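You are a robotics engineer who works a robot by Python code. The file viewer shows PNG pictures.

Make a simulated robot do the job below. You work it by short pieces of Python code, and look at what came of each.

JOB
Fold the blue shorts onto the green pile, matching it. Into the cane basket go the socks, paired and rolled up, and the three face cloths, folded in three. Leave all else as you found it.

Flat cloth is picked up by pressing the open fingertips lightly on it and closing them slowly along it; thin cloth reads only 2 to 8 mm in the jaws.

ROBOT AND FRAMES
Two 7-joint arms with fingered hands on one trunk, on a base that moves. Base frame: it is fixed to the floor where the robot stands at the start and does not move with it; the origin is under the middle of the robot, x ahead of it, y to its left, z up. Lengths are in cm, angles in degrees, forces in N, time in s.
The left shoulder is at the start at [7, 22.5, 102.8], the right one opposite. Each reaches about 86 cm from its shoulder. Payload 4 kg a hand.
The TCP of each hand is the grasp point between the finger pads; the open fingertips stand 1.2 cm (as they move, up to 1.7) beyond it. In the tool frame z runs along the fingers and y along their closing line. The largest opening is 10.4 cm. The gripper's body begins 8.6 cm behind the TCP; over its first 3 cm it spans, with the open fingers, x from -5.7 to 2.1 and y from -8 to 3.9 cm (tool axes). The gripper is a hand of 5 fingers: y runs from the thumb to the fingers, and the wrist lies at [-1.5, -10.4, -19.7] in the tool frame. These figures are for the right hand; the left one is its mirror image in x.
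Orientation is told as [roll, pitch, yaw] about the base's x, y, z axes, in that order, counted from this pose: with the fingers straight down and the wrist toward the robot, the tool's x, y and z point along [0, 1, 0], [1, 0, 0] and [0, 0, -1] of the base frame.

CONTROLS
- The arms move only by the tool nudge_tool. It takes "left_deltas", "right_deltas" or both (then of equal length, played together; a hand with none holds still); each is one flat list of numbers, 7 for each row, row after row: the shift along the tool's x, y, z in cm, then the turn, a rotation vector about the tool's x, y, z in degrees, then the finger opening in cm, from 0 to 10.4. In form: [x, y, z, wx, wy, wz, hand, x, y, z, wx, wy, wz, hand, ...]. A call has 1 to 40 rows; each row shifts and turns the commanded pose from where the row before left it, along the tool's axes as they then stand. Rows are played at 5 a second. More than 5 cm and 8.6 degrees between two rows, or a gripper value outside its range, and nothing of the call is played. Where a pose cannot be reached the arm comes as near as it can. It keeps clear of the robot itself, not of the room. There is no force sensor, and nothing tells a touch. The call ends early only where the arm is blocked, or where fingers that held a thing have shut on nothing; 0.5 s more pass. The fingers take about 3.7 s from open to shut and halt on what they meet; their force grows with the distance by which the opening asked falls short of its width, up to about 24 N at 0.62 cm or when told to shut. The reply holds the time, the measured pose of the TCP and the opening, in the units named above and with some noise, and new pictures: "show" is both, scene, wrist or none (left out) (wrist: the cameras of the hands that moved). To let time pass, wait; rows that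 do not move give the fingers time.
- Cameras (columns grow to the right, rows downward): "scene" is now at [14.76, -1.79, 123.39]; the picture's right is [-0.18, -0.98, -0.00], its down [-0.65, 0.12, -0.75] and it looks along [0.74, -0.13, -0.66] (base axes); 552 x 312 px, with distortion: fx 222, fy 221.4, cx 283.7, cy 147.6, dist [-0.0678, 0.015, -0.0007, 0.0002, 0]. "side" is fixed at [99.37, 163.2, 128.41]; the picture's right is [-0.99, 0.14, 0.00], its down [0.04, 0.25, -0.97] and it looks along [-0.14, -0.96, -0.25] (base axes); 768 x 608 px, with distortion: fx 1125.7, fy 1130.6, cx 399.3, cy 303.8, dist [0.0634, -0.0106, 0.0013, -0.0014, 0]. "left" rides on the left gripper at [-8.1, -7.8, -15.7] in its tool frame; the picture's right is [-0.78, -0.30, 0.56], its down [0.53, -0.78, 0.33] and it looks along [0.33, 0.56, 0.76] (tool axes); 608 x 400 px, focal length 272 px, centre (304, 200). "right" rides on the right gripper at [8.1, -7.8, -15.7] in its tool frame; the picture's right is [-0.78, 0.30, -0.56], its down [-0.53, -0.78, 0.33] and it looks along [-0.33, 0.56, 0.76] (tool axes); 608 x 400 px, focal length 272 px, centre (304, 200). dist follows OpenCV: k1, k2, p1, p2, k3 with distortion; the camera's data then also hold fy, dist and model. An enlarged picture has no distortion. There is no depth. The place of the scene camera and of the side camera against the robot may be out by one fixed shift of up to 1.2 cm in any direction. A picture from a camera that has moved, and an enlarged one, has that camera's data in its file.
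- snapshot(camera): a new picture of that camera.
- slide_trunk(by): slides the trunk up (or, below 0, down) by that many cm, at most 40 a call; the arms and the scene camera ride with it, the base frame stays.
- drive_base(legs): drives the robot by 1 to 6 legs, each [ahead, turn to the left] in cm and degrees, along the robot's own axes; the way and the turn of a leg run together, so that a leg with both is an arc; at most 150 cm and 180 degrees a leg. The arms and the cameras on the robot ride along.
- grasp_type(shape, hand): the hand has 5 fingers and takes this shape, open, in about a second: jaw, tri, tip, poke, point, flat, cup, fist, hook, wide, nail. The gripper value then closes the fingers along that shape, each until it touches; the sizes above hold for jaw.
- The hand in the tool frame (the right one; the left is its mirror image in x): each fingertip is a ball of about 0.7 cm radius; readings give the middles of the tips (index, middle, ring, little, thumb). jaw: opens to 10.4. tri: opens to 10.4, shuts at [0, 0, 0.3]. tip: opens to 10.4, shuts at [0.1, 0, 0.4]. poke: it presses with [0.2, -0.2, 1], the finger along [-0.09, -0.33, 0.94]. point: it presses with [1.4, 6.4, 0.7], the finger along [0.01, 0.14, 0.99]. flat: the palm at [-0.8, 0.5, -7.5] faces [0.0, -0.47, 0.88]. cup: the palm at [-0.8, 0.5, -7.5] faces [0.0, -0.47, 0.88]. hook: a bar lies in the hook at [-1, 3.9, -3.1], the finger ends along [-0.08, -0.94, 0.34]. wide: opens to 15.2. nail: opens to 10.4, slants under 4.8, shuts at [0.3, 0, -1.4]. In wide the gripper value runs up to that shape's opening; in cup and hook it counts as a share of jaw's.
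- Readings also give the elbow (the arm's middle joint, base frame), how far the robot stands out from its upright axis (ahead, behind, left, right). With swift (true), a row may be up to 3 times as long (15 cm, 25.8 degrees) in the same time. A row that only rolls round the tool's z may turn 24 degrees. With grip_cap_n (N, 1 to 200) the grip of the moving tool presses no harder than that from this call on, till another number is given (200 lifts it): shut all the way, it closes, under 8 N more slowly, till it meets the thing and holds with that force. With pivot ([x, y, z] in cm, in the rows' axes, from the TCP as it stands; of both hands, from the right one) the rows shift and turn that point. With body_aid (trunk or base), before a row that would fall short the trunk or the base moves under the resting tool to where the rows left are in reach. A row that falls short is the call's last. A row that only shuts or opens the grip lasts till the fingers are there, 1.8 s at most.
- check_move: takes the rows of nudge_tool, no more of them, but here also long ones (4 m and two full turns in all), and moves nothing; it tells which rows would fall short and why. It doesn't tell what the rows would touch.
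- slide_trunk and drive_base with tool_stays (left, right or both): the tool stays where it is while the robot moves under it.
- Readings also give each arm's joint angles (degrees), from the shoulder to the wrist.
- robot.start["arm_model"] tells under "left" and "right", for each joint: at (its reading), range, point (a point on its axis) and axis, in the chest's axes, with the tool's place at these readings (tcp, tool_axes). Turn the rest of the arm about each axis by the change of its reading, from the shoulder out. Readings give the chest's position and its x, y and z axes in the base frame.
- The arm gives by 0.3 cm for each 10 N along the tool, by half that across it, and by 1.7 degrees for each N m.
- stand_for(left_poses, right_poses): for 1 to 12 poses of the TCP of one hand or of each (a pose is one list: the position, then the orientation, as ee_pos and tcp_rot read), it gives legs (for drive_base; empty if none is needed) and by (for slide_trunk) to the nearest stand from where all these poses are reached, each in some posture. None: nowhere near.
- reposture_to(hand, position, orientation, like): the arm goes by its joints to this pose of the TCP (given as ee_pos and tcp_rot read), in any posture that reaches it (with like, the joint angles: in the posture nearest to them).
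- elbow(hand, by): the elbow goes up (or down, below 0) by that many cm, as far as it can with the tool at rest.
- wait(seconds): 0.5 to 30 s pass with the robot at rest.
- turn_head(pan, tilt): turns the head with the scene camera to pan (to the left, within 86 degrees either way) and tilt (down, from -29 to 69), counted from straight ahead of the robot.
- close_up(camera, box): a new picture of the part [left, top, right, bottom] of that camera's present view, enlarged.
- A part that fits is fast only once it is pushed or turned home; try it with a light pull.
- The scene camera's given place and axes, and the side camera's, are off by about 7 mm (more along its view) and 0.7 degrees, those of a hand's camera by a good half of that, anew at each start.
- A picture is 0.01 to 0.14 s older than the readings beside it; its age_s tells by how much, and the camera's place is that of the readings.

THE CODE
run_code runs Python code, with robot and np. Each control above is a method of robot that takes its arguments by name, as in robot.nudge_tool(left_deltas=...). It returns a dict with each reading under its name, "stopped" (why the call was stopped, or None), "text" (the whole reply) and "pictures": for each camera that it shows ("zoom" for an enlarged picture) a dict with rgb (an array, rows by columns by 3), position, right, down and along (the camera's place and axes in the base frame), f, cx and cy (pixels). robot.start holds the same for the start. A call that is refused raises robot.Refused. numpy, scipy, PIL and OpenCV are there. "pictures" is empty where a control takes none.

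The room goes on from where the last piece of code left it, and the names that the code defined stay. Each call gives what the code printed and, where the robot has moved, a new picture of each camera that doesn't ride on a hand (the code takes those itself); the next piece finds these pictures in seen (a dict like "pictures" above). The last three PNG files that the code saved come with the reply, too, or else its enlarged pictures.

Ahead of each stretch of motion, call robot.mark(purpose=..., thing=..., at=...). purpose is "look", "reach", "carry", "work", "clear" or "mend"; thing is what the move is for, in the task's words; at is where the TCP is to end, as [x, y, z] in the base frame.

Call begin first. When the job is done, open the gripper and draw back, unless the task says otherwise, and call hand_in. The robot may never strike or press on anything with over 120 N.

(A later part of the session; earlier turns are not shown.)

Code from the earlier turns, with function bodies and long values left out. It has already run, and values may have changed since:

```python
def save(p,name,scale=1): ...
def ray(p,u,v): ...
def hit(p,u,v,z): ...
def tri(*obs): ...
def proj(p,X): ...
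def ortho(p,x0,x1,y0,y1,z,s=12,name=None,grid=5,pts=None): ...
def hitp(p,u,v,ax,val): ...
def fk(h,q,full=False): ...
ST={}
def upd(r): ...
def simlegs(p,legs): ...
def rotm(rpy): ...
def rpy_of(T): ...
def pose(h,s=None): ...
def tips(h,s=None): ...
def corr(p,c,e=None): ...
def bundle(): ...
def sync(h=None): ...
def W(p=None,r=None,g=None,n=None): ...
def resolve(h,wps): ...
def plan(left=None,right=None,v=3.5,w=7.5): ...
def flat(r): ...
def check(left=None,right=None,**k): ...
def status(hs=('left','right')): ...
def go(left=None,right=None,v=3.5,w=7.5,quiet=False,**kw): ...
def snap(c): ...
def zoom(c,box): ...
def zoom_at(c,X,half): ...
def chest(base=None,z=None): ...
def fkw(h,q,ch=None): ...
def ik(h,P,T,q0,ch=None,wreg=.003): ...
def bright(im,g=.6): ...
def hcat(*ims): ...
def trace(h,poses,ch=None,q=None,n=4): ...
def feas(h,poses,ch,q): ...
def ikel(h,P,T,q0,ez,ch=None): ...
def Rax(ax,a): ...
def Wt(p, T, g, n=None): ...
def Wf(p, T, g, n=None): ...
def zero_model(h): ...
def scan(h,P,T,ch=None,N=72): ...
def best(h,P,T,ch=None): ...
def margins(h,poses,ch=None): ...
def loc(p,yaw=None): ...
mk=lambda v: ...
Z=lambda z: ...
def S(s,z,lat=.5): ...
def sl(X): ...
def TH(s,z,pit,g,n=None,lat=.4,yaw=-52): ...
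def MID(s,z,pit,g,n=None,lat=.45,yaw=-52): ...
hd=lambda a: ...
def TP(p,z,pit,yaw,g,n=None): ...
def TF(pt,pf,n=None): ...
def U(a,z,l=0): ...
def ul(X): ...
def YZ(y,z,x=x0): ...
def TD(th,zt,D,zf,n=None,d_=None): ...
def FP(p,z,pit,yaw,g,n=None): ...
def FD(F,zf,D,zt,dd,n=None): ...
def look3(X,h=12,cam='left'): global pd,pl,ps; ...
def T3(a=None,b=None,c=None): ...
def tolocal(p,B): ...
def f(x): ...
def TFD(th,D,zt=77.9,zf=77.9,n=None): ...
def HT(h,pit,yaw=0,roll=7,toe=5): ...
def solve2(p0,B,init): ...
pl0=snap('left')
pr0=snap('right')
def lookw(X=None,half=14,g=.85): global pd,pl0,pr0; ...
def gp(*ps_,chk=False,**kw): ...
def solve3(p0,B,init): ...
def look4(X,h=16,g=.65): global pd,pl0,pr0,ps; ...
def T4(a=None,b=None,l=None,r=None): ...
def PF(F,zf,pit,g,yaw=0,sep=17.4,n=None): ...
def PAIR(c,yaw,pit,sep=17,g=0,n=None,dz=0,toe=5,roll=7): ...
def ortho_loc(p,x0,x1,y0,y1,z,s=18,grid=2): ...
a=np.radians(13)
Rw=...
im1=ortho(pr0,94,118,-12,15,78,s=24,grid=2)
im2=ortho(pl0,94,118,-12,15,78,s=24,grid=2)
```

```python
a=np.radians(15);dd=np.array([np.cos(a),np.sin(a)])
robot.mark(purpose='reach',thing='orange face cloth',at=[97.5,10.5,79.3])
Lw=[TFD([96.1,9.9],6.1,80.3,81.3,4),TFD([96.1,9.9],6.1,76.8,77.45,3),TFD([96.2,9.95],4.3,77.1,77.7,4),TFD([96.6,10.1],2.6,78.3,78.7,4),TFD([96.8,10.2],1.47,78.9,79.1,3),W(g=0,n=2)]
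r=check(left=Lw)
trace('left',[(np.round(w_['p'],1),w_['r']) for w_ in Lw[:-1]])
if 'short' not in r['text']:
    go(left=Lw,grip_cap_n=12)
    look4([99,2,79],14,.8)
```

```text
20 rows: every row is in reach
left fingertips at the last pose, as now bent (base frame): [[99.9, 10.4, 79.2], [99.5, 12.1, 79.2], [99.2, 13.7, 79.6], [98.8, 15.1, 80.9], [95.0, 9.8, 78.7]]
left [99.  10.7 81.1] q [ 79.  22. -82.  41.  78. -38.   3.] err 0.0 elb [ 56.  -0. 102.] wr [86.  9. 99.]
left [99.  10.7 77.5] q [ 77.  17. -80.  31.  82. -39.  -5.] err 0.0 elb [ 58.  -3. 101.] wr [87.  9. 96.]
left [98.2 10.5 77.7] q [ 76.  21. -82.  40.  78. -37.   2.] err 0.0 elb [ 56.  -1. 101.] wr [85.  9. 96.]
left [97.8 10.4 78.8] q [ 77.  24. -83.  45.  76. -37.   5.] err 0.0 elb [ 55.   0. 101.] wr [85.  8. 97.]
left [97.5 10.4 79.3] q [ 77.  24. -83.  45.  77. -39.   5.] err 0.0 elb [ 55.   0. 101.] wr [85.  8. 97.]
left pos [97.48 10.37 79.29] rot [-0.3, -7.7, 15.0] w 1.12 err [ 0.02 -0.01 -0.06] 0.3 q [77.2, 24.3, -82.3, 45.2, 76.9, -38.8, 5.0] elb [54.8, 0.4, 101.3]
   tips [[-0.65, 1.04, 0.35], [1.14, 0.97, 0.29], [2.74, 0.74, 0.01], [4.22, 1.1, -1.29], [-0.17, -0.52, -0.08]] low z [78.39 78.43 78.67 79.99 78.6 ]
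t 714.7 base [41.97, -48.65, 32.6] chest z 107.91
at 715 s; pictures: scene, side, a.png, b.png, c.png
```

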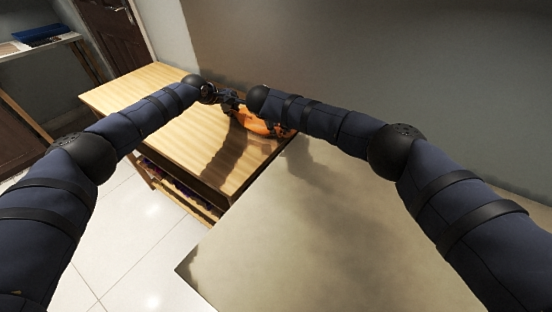

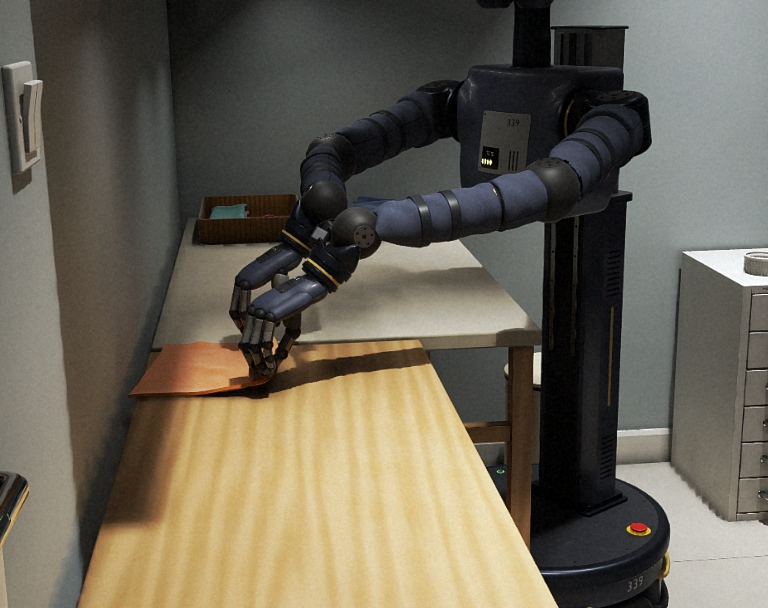

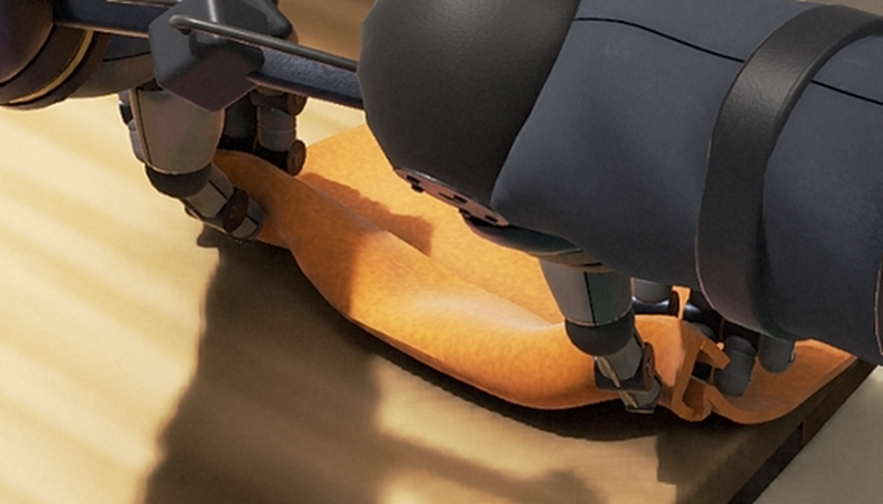

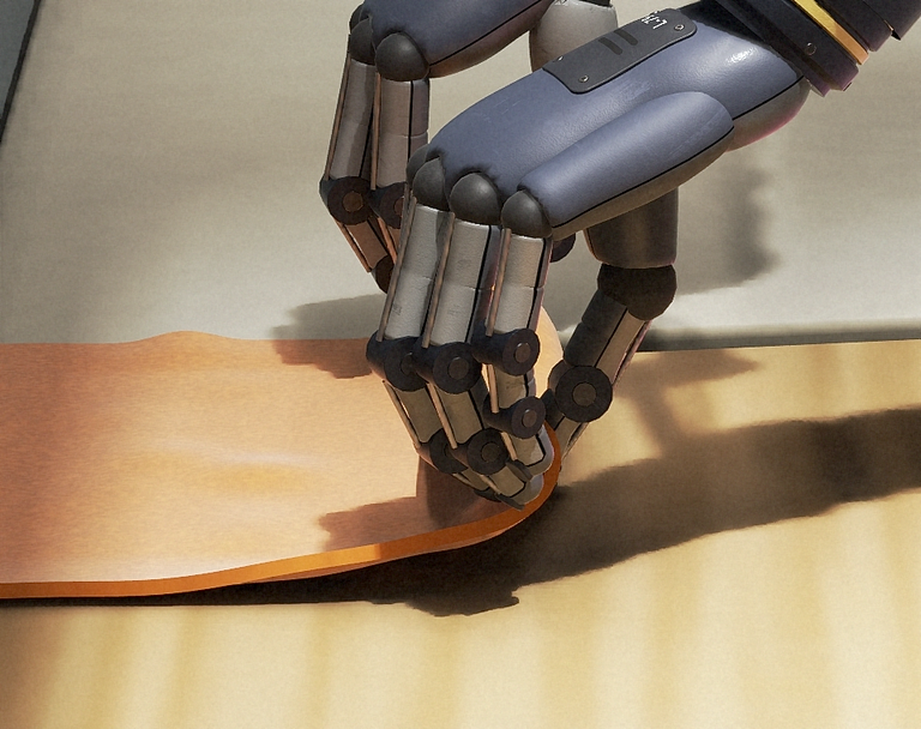

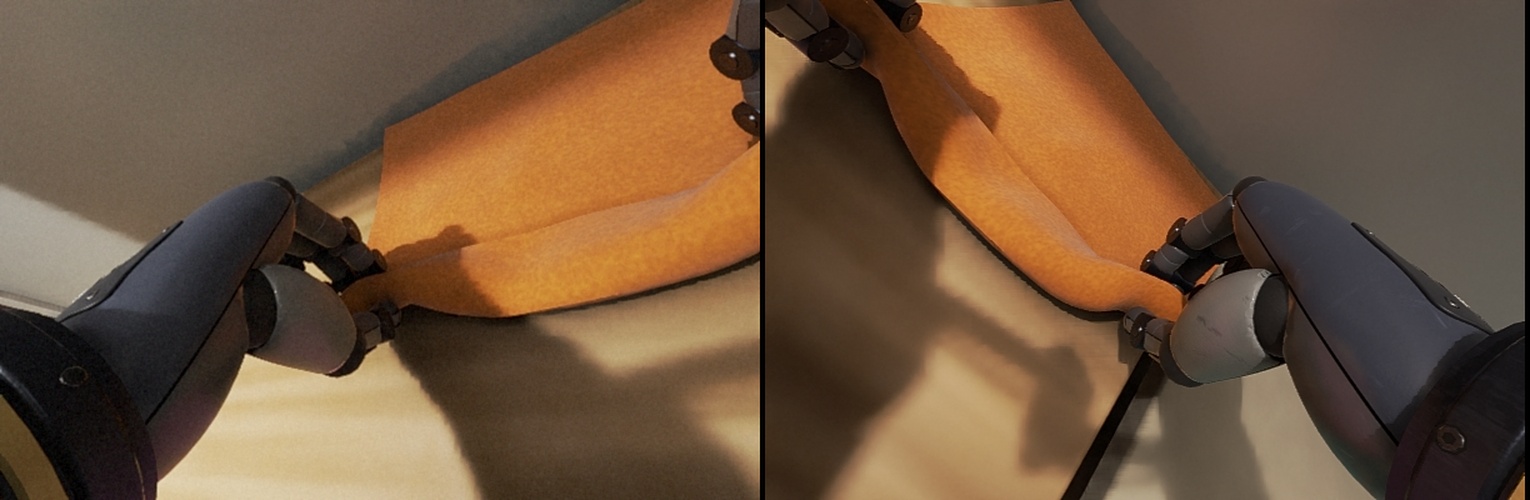

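```python
robot.mark(purpose='work',thing='orange face cloth',at=[83.5,12,78.3])
path=[PAIR([94.5,1.7,80.3],3,-14,18.6,toe=0,roll=4,n=3),PAIR([89.5,2.3,79.8],8,-30,19.0,toe=2,roll=5,n=4),PAIR([85.5,2.6,78.4],11,-42,19.0,toe=3,roll=5,n=4)]
r=gp(*path,chk=True)
trace('left',[(np.round(p[0]['p'],1),p[0]['r']) for p in path]);trace('right',[(np.round(p[1]['p'],1),p[1]['r']) for p in path])
if 'short' not in r['text']:
    gp(*path)
    look4([92,3,78],16,.8)
```

```text
11 rows: every row is in reach
left fingertips at the last pose, as now bent (base frame): [[84.7, 11.4, 78.9], [84.5, 13.1, 78.8], [84.0, 14.7, 78.8], [83.2, 16.1, 79.8], [83.3, 11.8, 78.1]]
right fingertips at the last pose, as now bent (base frame): [[88.4, -5.8, 79.0], [88.7, -7.4, 78.9], [88.8, -9.1, 78.8], [88.6, -10.8, 79.8], [87.0, -6.6, 77.9]]
left [94.  11.  80.3] q [ 71.  33. -71.  52.  94. -38. -23.] err 0.0 elb [50.  3. 99.] wr [79. 13. 97.]
left [88.2 11.7 79.8] q [ 57.  49. -65.  74.  97. -18. -26.] err 0.0 elb [39.  5. 96.] wr [69. 13. 92.]
left [83.7 11.9 78.4] q [ 31.  49. -37.  82. 113. -13. -56.] err 0.0 elb [33.  2. 89.] wr [63. 12. 86.]
right [95.  -7.6 80.3] q [ 77.  -6. -92.  60.  28. -88. 102.] err 0.0 elb [ 83. -42. 101.] wr [ 80. -11.  97.]
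right [90.8 -7.1 79.8] q [  76.   -8. -102.   70.   14.  -93.  110.] err 0.0 elb [ 83. -42.  99.] wr [ 73. -13.  92.]
right [87.3 -6.7 78.4] q [  73.  -12. -111.   70.    4.  -98.  116.] err 0.0 elb [ 81. -40.  98.] wr [ 68. -14.  86.]
left pos [83.66 11.98 78.38] rot [-2.3, -41.8, 6.9] w 0.82 err [-0.03  0.05 -0.02] 0.1 q [31.8, 50.0, -39.4, 81.5, 115.8, -12.2, -58.3] elb [33.5, 1.9, 89.8]
   tips [[-0.49, 1.06, 0.44], [1.14, 0.97, 0.29], [2.72, 0.59, 0.01], [4.22, 0.75, -1.24], [-0.14, -0.47, 0.06]] low z [78.07 78.08 77.98 78.98 77.33]
right pos [87.31 -6.58 78.36] rot [2.4, -42.1, 15.0] w 1.16 err [-0.    0.15 -0.04] 0.2 q [63.0, -9.9, -98.4, 70.0, -11.5, -97.4, 105.3] elb [79.7, -42.0, 93.0]
   tips [[0.51, 1.37, 0.45], [-1.15, 1.31, 0.29], [-2.8, 0.76, 0.11], [-4.32, 0.98, -1.19], [0.08, -0.54, 0.06]] low z [78.26 78.29 78.   79.06 77.26]
t 717.4 base [41.97, -48.65, 32.6] chest z 107.87
at 718 s; pictures: scene, side, a.png, b.png, c.png
```

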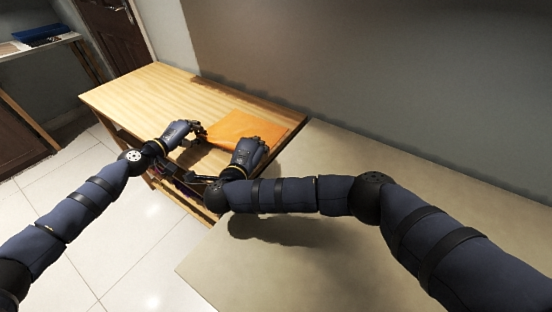

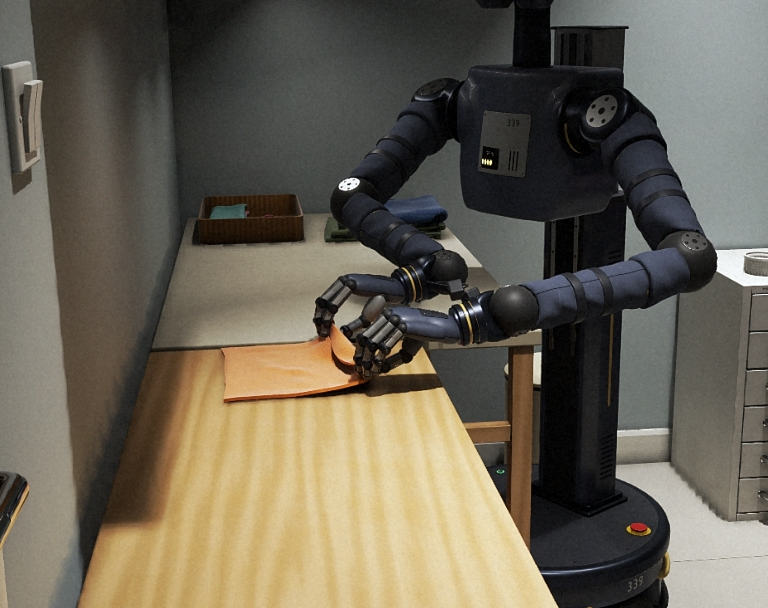

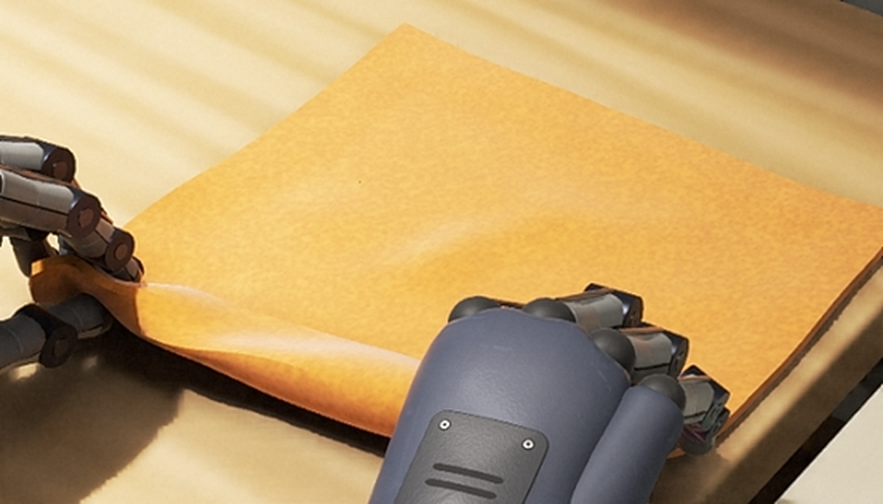

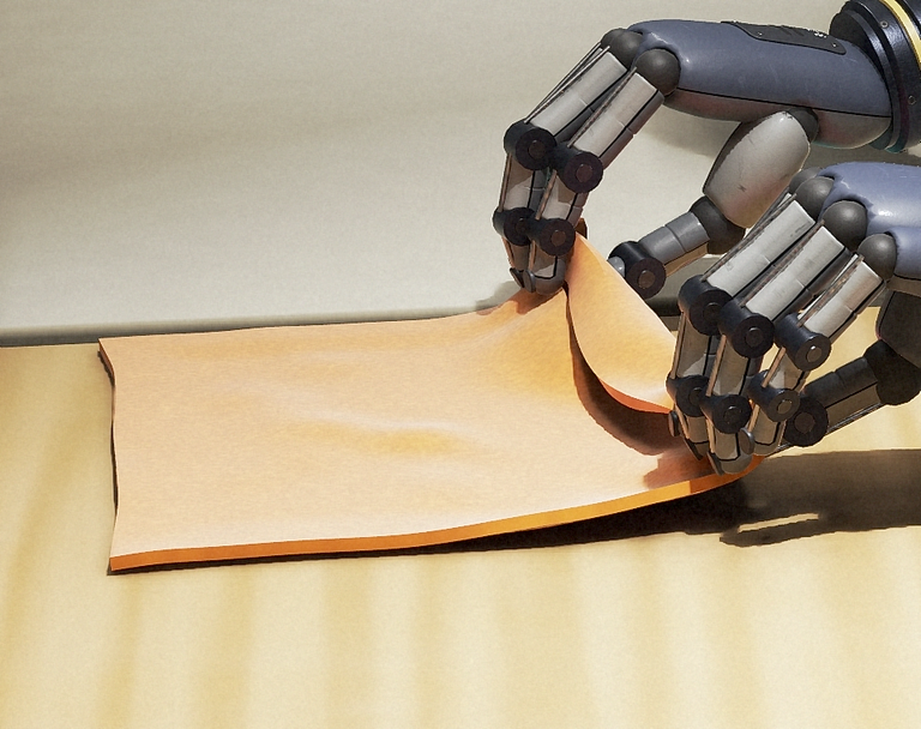

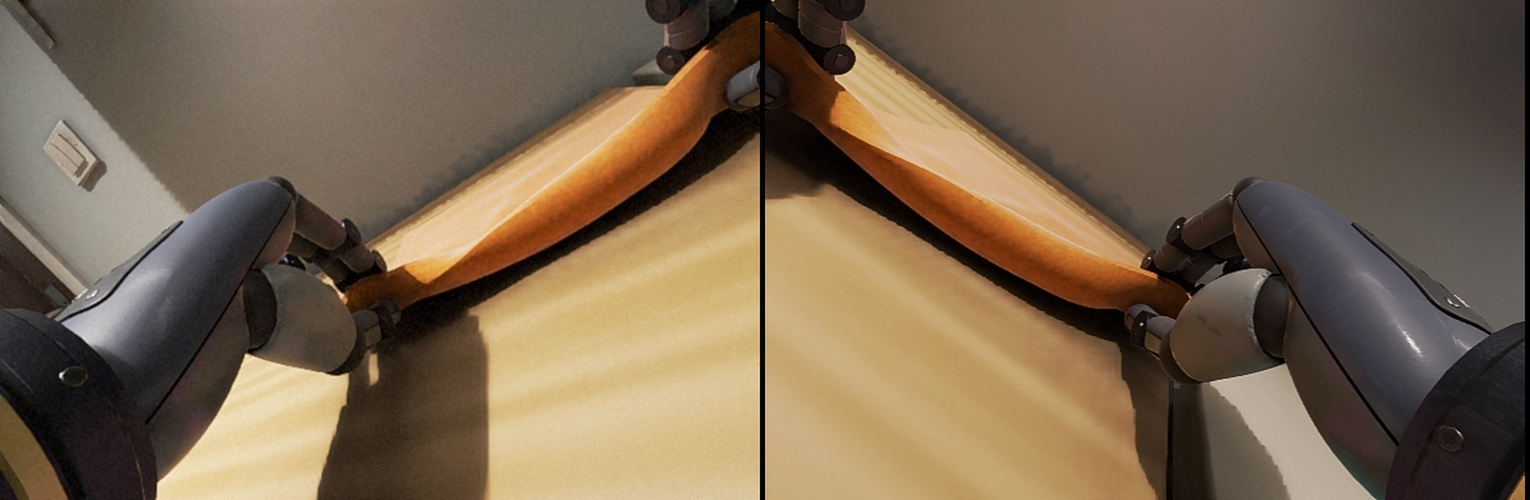

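```python
def PF(F,zf,pit,g,yaw=0,sep=17.4,n=None,toe=5,roll=7):
    T=HT('left',pit,0,roll,toe);off=T@np.array([0.3,g/2+.73,.4]);d_=Rax('z',yaw)@np.array([off[0],0,off[2]])
    return PAIR(np.array([F[0],F[1],zf])-d_,yaw,pit,sep,g,n,toe=toe,roll=roll)
u=np.array([np.cos(np.radians(11)),np.sin(np.radians(11))]);F0=np.array([86.3,2.75])
path=[PF(F0-.3*u,78.6,-19,3.2,11,19,n=7,toe=3,roll=5),PF(F0-3.0*u,77.9,-8,4.1,11,19.2,n=4,toe=3,roll=5),PF(F0-3.8*u,77.05,-3,4.1,11,19.4,n=2,toe=3,roll=5)]
r=gp(*path,chk=True)
if 'short' not in r['text']:
    gp(*path,grip_cap_n=200)
    look4([90,3,78],16,.9)
```

```text
13 rows: every row is in reach
left fingertips at the last pose, as now bent (base frame): [[79.1, 10.6, 77.0], [78.8, 12.2, 77.0], [78.1, 13.8, 77.1], [78.1, 15.4, 78.2], [77.4, 10.8, 77.2]]
right fingertips at the last pose, as now bent (base frame): [[82.9, -7.1, 77.1], [83.3, -8.7, 77.0], [83.2, -10.4, 77.0], [83.7, -12.0, 78.2], [81.2, -8.0, 77.3]]
left pos [77.99 11.   77.37] rot [-4.7, -3.2, 8.1] w 4.06 err [ 0.03 -0.01  0.04] 0.3 q [81.9, 58.6, -98.8, 83.8, 92.3, -33.7, 0.0] elb [36.8, 7.1, 104.9]
   tips [[-0.59, 2.64, 0.49], [1.11, 2.67, 0.43], [2.88, 2.78, -0.03], [4.16, 2.94, -1.2], [0.05, -2.85, 0.26]] low z [76.38 76.3  76.62 77.69 76.25]
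right pos [81.73 -7.94 77.59] rot [4.9, -3.5, 13.9] w 4.19 err [0.07 0.09 0.26] 0.5 q [68.9, -6.2, -85.6, 77.2, 27.4, -94.3, 100.0] elb [82.5, -42.7, 96.3]
   tips [[0.61, 2.6, 0.32], [-1.12, 2.78, 0.31], [-2.92, 2.81, 0.1], [-4.25, 3.05, -1.28], [0.0, -2.87, 0.29]] low z [76.78 76.66 76.71 77.99 76.43]
t 721.5 base [41.97, -48.65, 32.6] chest z 107.87
at 722 s; pictures: scene, side, a.png, b.png, c.png
```

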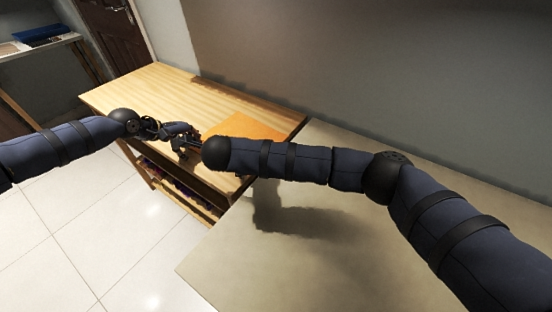

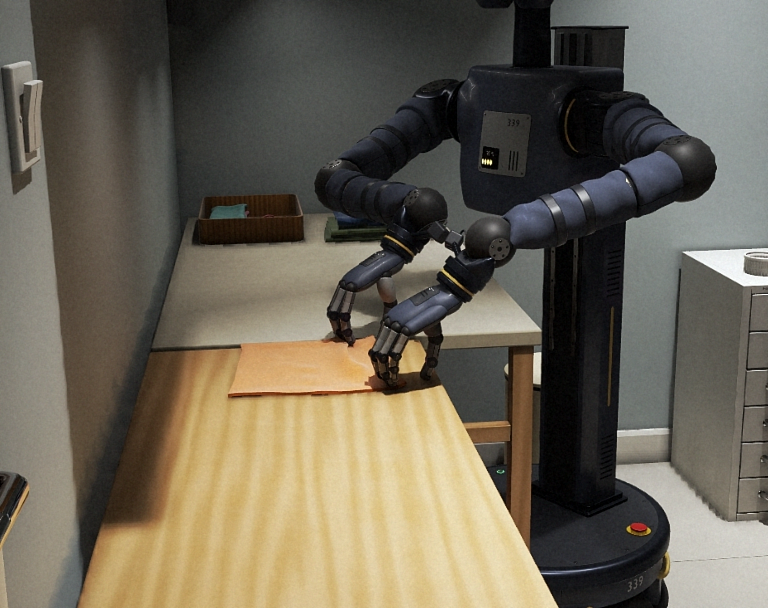

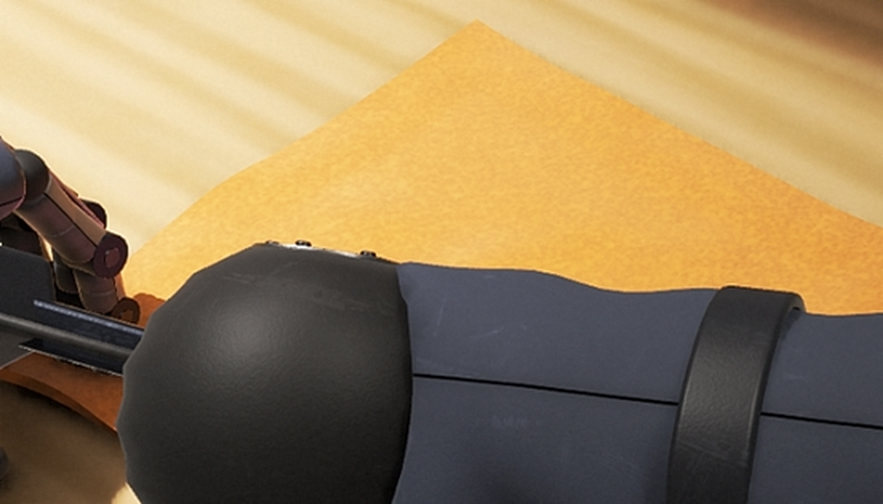

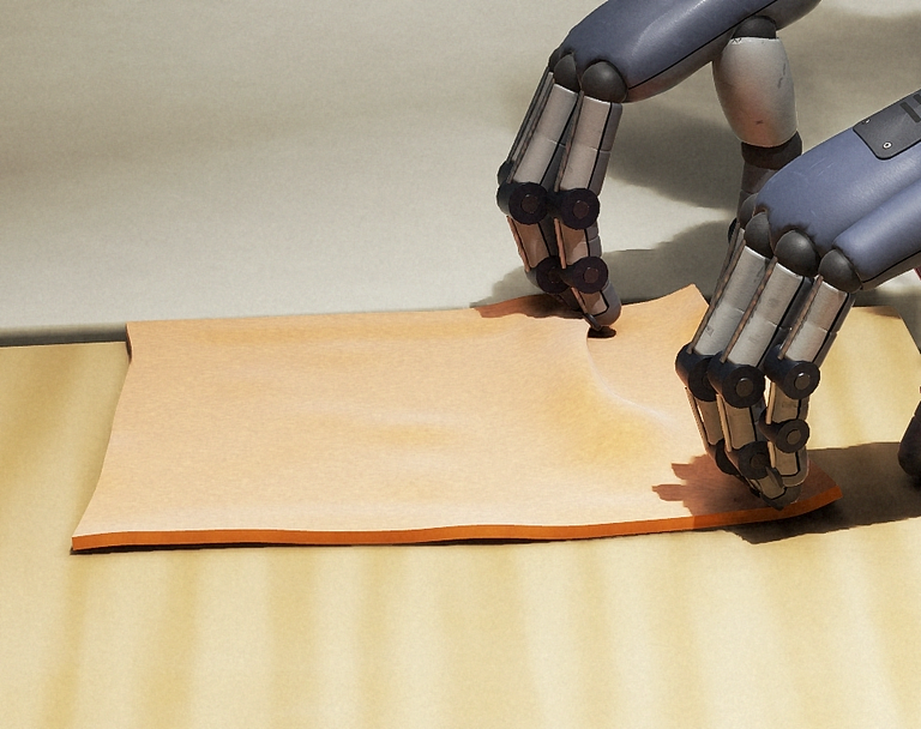

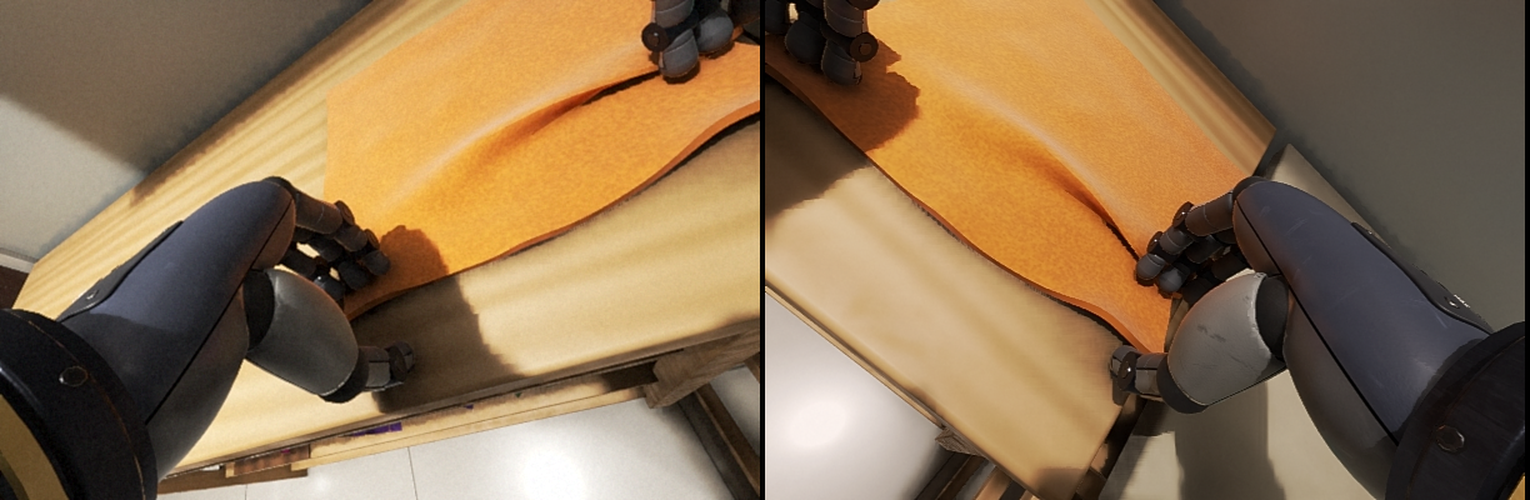

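```python
robot.mark(purpose='reach',thing='orange face cloth',at=[85,11.5,82])
path=[PAIR([79.9,1.5,80],11,-3,19.2,4.1,toe=3,roll=5,n=2),PAIR([84.5,2,83.5],9,-3,17.6,4.1,n=3)]
gp(*path)
look4([90,3,78],16,.9)
im1=ortho(pl0,74,106,-14,18,76.4,s=20,grid=2);im2=ortho(pr0,74,106,-14,18,76.4,s=20,grid=2)
save(hcat(im1,im2),'a.png',1.1)
```

```text
left pos [83.05 10.71 83.48] rot [-6.8, -3.2, 3.9] w 4.03 err [-0.07  0.02 -0.02] 0.2 q [85.9, 51.0, -93.3, 74.0, 102.2, -43.9, -9.4] elb [41.3, 6.8, 106.1]
   tips [[-0.59, 2.64, 0.49], [1.11, 2.67, 0.43], [2.88, 2.78, -0.03], [4.16, 2.94, -1.2], [0.05, -2.85, 0.26]] low z [82.51 82.37 82.62 83.64 82.36]
right pos [85.93 -6.63 83.55] rot [6.6, -2.9, 13.9] w 4.03 err [0.05 0.06 0.05] 0.2 q [79.5, -4.0, -86.1, 74.3, 38.3, -90.0, 97.9] elb [84.7, -42.8, 102.0]
   tips [[0.65, 2.77, 0.38], [-1.16, 2.65, 0.41], [-2.92, 2.81, 0.1], [-4.25, 3.05, -1.28], [0.0, -2.87, 0.29]] low z [82.69 82.44 82.56 83.79 82.42]
t 723.2 base [41.97, -48.65, 32.6] chest z 107.79
at 723 s; pictures: scene, side, b.png, c.png, a.png
```

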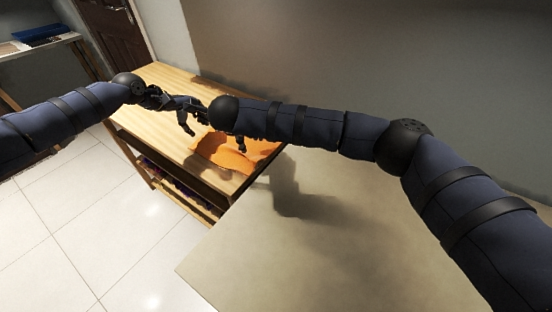

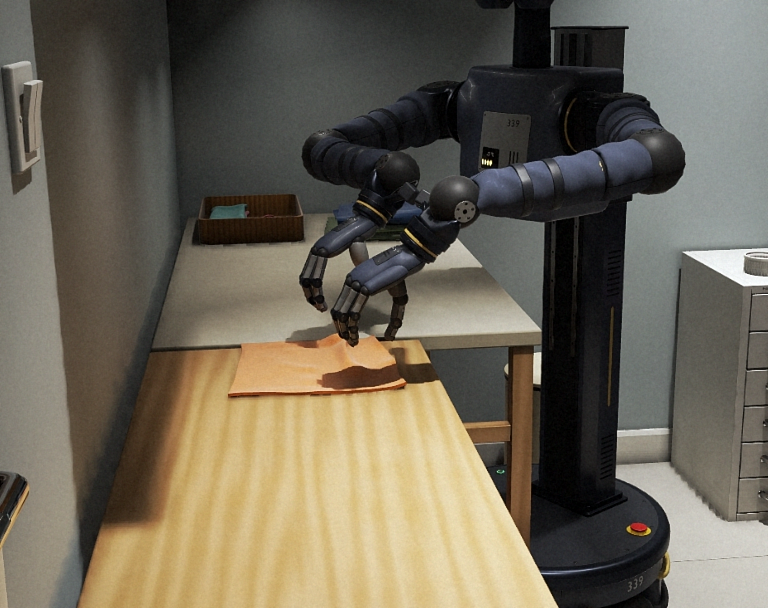

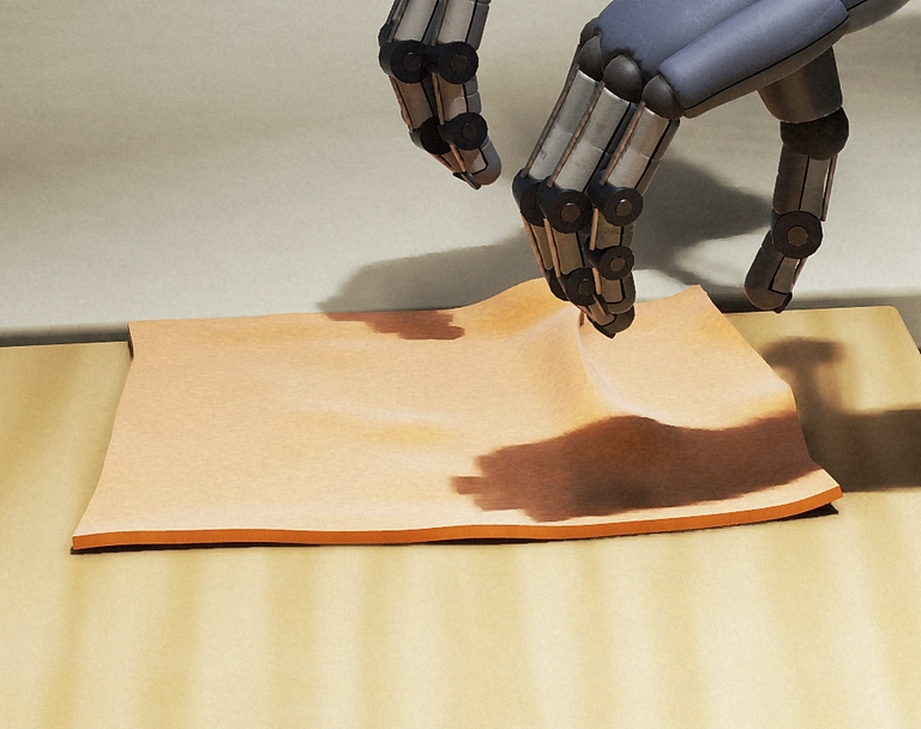

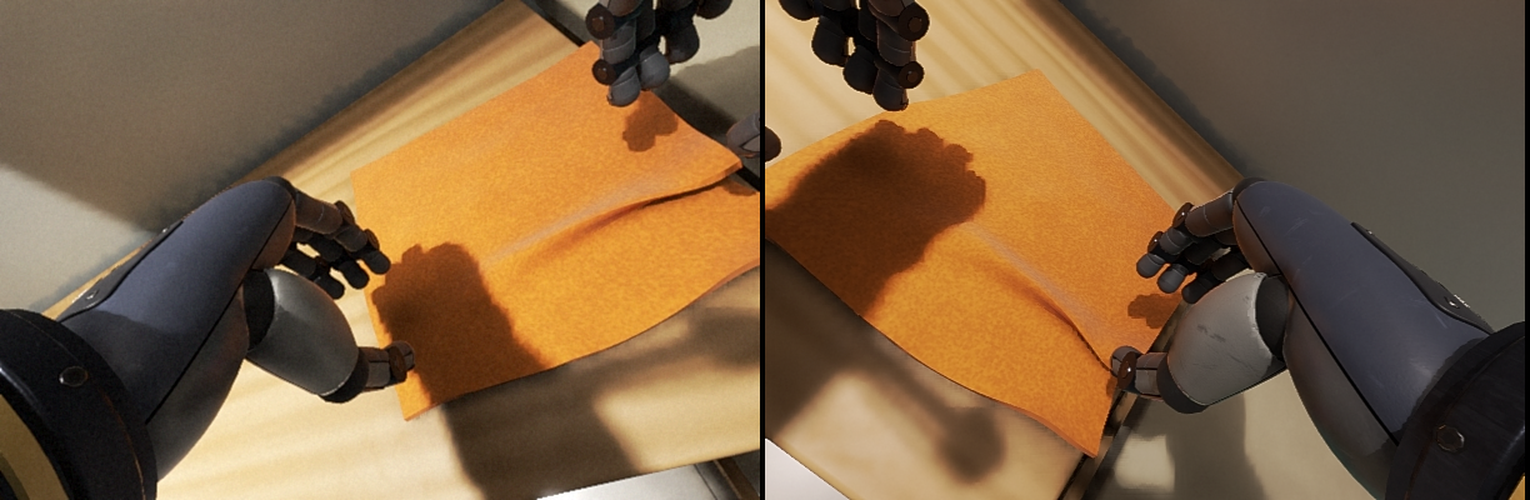

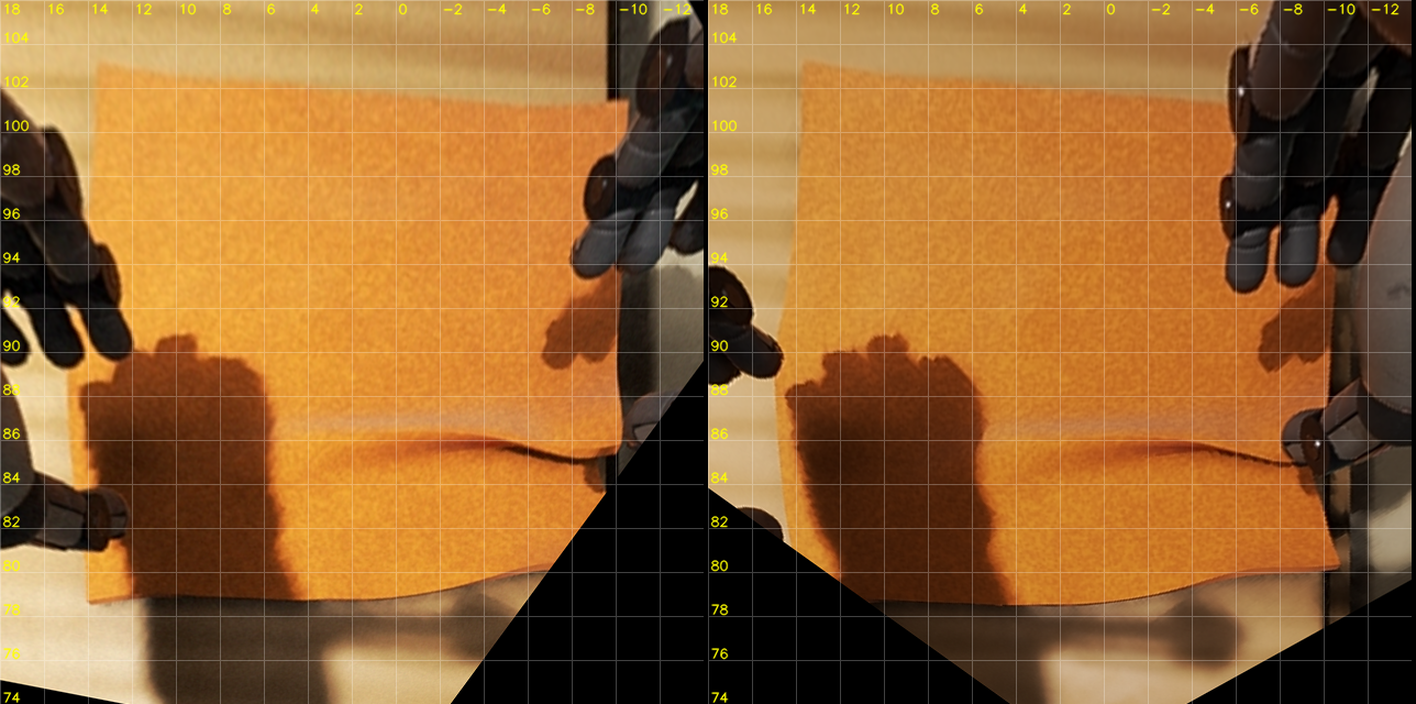

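```python
TL=HT('left',-2.5,0);TR=HT('right',-2.5,0)
robot.mark(purpose='reach',thing='orange face cloth',at=[86.4,11.1,77.2])
Lw=[W([86.4,11.1,79.5],TL,4.1,3),W([86.4,11.1,77.18],TL,4.1,3)];Rw=[W([86.15,-6.1,79.5],TR,2.6,3),W([86.15,-6.1,77.2],TR,2.6,3)]
r=check(left=Lw,right=Rw)
if 'short' not in r['text']:
    go(left=Lw,right=Rw)
    robot.mark(purpose='work',thing='orange face cloth',at=[86.4,11.1,77.2])
    go(left=[W(g=2.1,n=4),W(g=0,n=4),W(g=0,n=2)],right=[W(g=1.4,n=4),W([86.15,-6.1,77.8],g=0,n=4),W(g=0,n=2)],grip_cap_n=14)
    look4([88,3,78],15,.9)
```

```text
6 rows: every row is in reach
left fingertips at the last pose, as now bent (base frame): [[89.0, 10.2, 77.0], [89.2, 11.9, 76.8], [89.4, 13.6, 77.0], [89.7, 15.2, 78.0], [83.6, 11.4, 76.7]]
right fingertips at the last pose, as now bent (base frame): [[89.0, -5.1, 77.0], [89.0, -6.8, 76.8], [89.3, -8.5, 76.9], [89.6, -10.1, 78.0], [83.5, -6.2, 76.8]]
left pos [86.4  11.12 77.5 ] rot [-6.6, -2.4, -5.0] w 4.12 err [0.   0.02 0.32] 0.2 q [78.1, 39.6, -89.1, 53.9, 113.4, -47.0, -33.6] elb [47.2, 4.7, 102.3]
   tips [[-0.59, 2.64, 0.49], [1.11, 2.67, 0.43], [2.88, 2.78, -0.03], [4.16, 2.94, -1.2], [0.08, -2.88, 0.34]] low z [76.49 76.36 76.62 77.64 76.33]
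right pos [86.2  -6.01 77.53] rot [6.8, -2.5, 5.0] w 2.44 err [0.05 0.09 0.33] 0.0 q [73.6, -9.3, -88.4, 63.9, 33.6, -89.1, 104.6] elb [82.0, -41.0, 98.7]
   tips [[0.69, 2.05, 0.43], [-1.09, 2.0, 0.38], [-2.79, 2.1, 0.09], [-4.13, 2.34, -1.16], [0.12, -1.98, 0.34]] low z [76.57 76.41 76.5  77.59 76.42]
t 725.0 base [41.97, -48.65, 32.6] chest z 107.77
left pos [86.47 11.1  77.35] rot [-6.6, -2.7, -5.1] w 1.35 err [0.07 0.   0.17] 0.3 q [77.9, 39.7, -88.9, 54.1, 113.5, -46.7, -33.9] elb [47.2, 4.7, 102.2]
   tips [[-0.61, 1.17, 0.29], [1.07, 1.27, 0.18], [2.73, 0.98, 0.05], [4.21, 1.24, -1.24], [-0.21, -0.28, 0.03]] low z [76.49 76.41 76.33 77.46 76.63]
right pos [86.21 -6.1  77.9 ] rot [6.6, -2.5, 5.0] w 1.06 err [0.06 0.   0.1 ] 0.2 q [73.9, -9.1, -88.1, 64.5, 33.9, -89.7, 104.3] elb [82.1, -41.0, 98.9]
   tips [[0.66, 1.16, 0.28], [-1.11, 1.17, 0.34], [-2.77, 0.65, 0.03], [-4.23, 0.9, -1.19], [0.14, -0.73, 0.11]] low z [77.05 76.79 76.88 77.93 77.08]
t 728.2 base [41.97, -48.65, 32.6] chest z 107.76
at 728 s; pictures: scene, side, a.png, b.png, c.png
```

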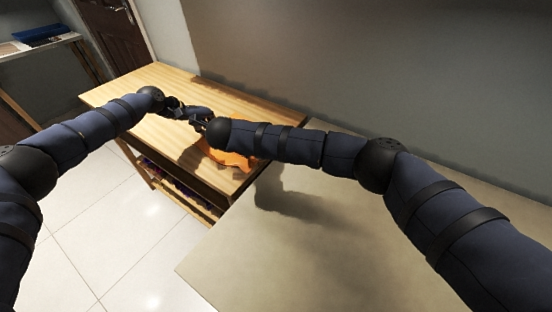

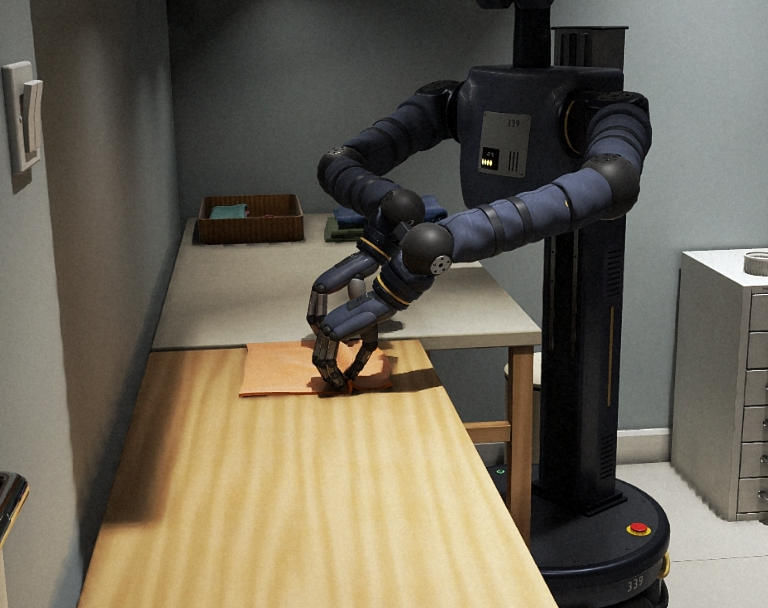

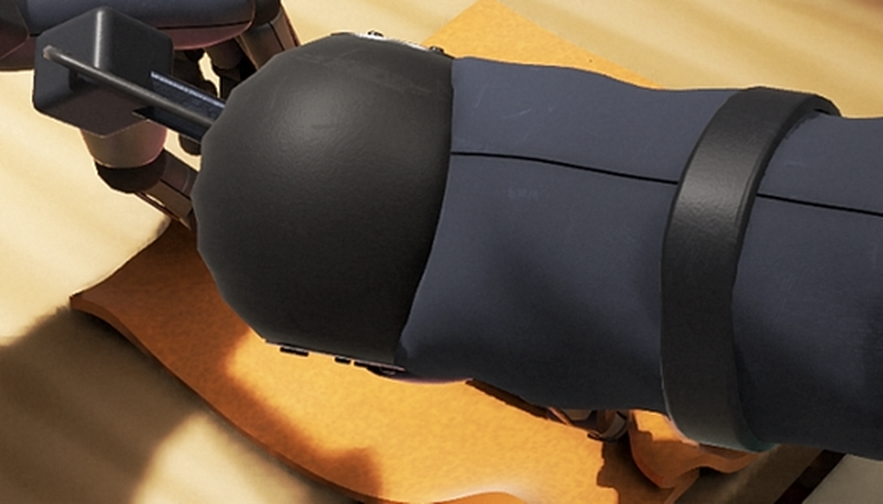

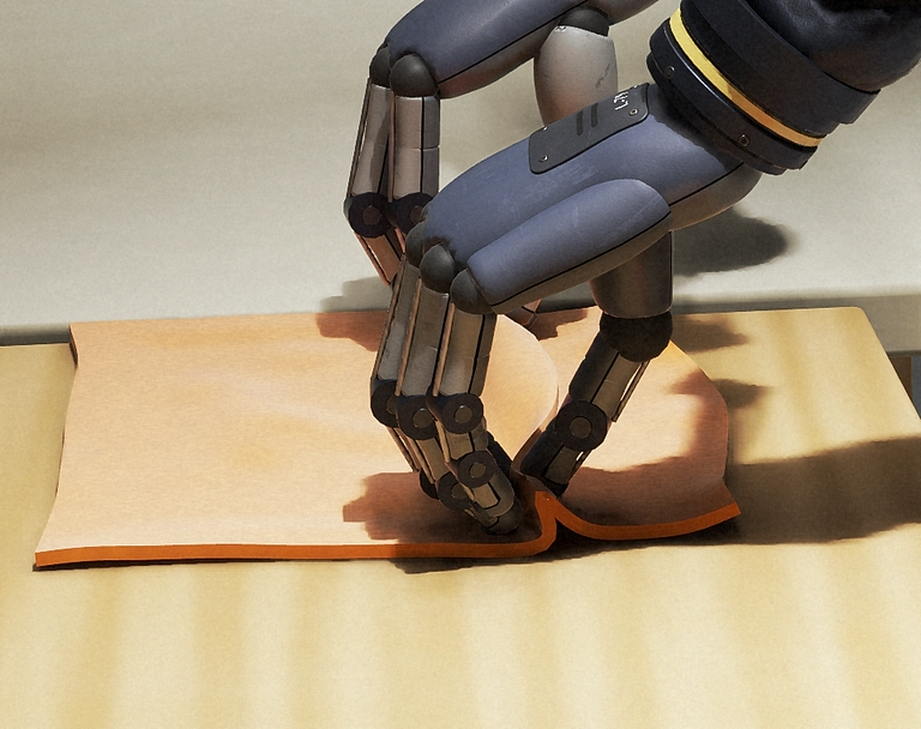

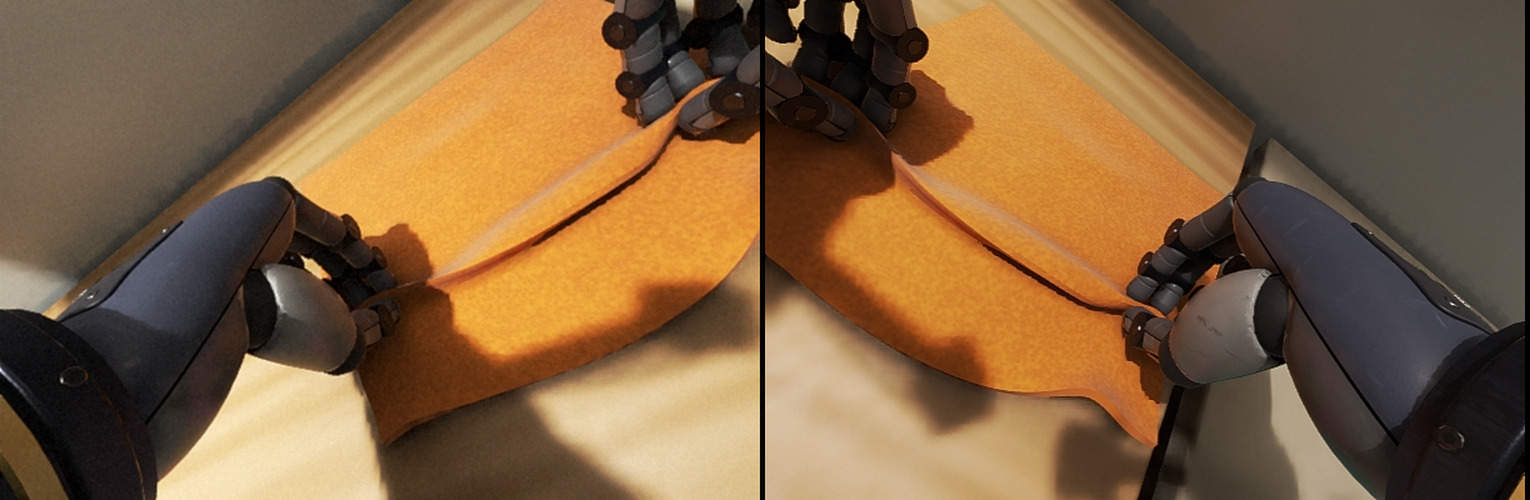

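```python
hd0=ST['robot x, y, heading'][2]
robot.mark(purpose='carry',thing='orange face cloth',at=[96,-89,101])
path=[PAIR([86.8,2.4,81.3],1,-3,17.3,dz=-.5,n=3),PAIR([88.5,1.5,89],5,-7,17.5,dz=-.5,n=4),PAIR([90,-1,96],12,-11,17.6,dz=-.5,n=3),PAIR([92.3,-9,100],25,-15,17.6,dz=-.5,n=3),PAIR(loc([60,-4.4,101]),hd0+8,-15,17.6,dz=-.5,n=4)]
r=gp(*path,chk=True)
if 'short' not in r['text']:
    gp(*path)
    look4(loc([60,-4,93]),16,.75)
```

```text
17 rows: every row is in reach
left fingertips at the last pose, as now bent (base frame): [[90.6, -13.1, 100.8], [89.7, -11.6, 100.8], [88.5, -10.5, 100.8], [87.5, -9.2, 101.8], [89.1, -13.6, 100.7]]
right fingertips at the last pose, as now bent (base frame): [[101.1, -25.4, 101.3], [102.4, -26.5, 101.2], [103.3, -28.0, 101.2], [104.4, -29.2, 102.2], [100.1, -26.9, 101.0]]
left pos [ 89.23 -13.42 100.76] rot [-5.6, -14.8, 35.4] w 0.82 err [ 0.07 -0.07  0.01] 0.2 q [111.3, 28.7, -98.8, 108.1, 56.4, -75.4, 90.5] elb [51.7, 1.1, 118.5]
   tips [[-0.48, 1.2, 0.42], [1.05, 1.17, 0.37], [2.7, 0.67, -0.02], [4.22, 0.86, -1.27], [-0.13, -0.31, -0.03]] low z [100.01  99.9  100.   101.1  100.02]
right pos [100.8  -26.7  101.22] rot [5.7, -15.0, 45.7] w 0.53 err [ 0.19  0.01 -0.03] 0.1 q [91.1, 46.4, -74.4, 106.0, 60.4, -65.9, 51.3] elb [92.2, -69.8, 108.9]
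   tips [[0.75, 1.09, 0.37], [-1.09, 0.84, 0.34], [-2.79, 0.37, 0.05], [-4.19, 0.61, -1.23], [0.37, -0.61, 0.14]] low z [100.52 100.31 100.3  101.46 100.26]
t 732.9 base [41.97, -48.65, 32.6] chest z 107.88
at 734 s; pictures: scene, side, a.png, b.png, c.png
```

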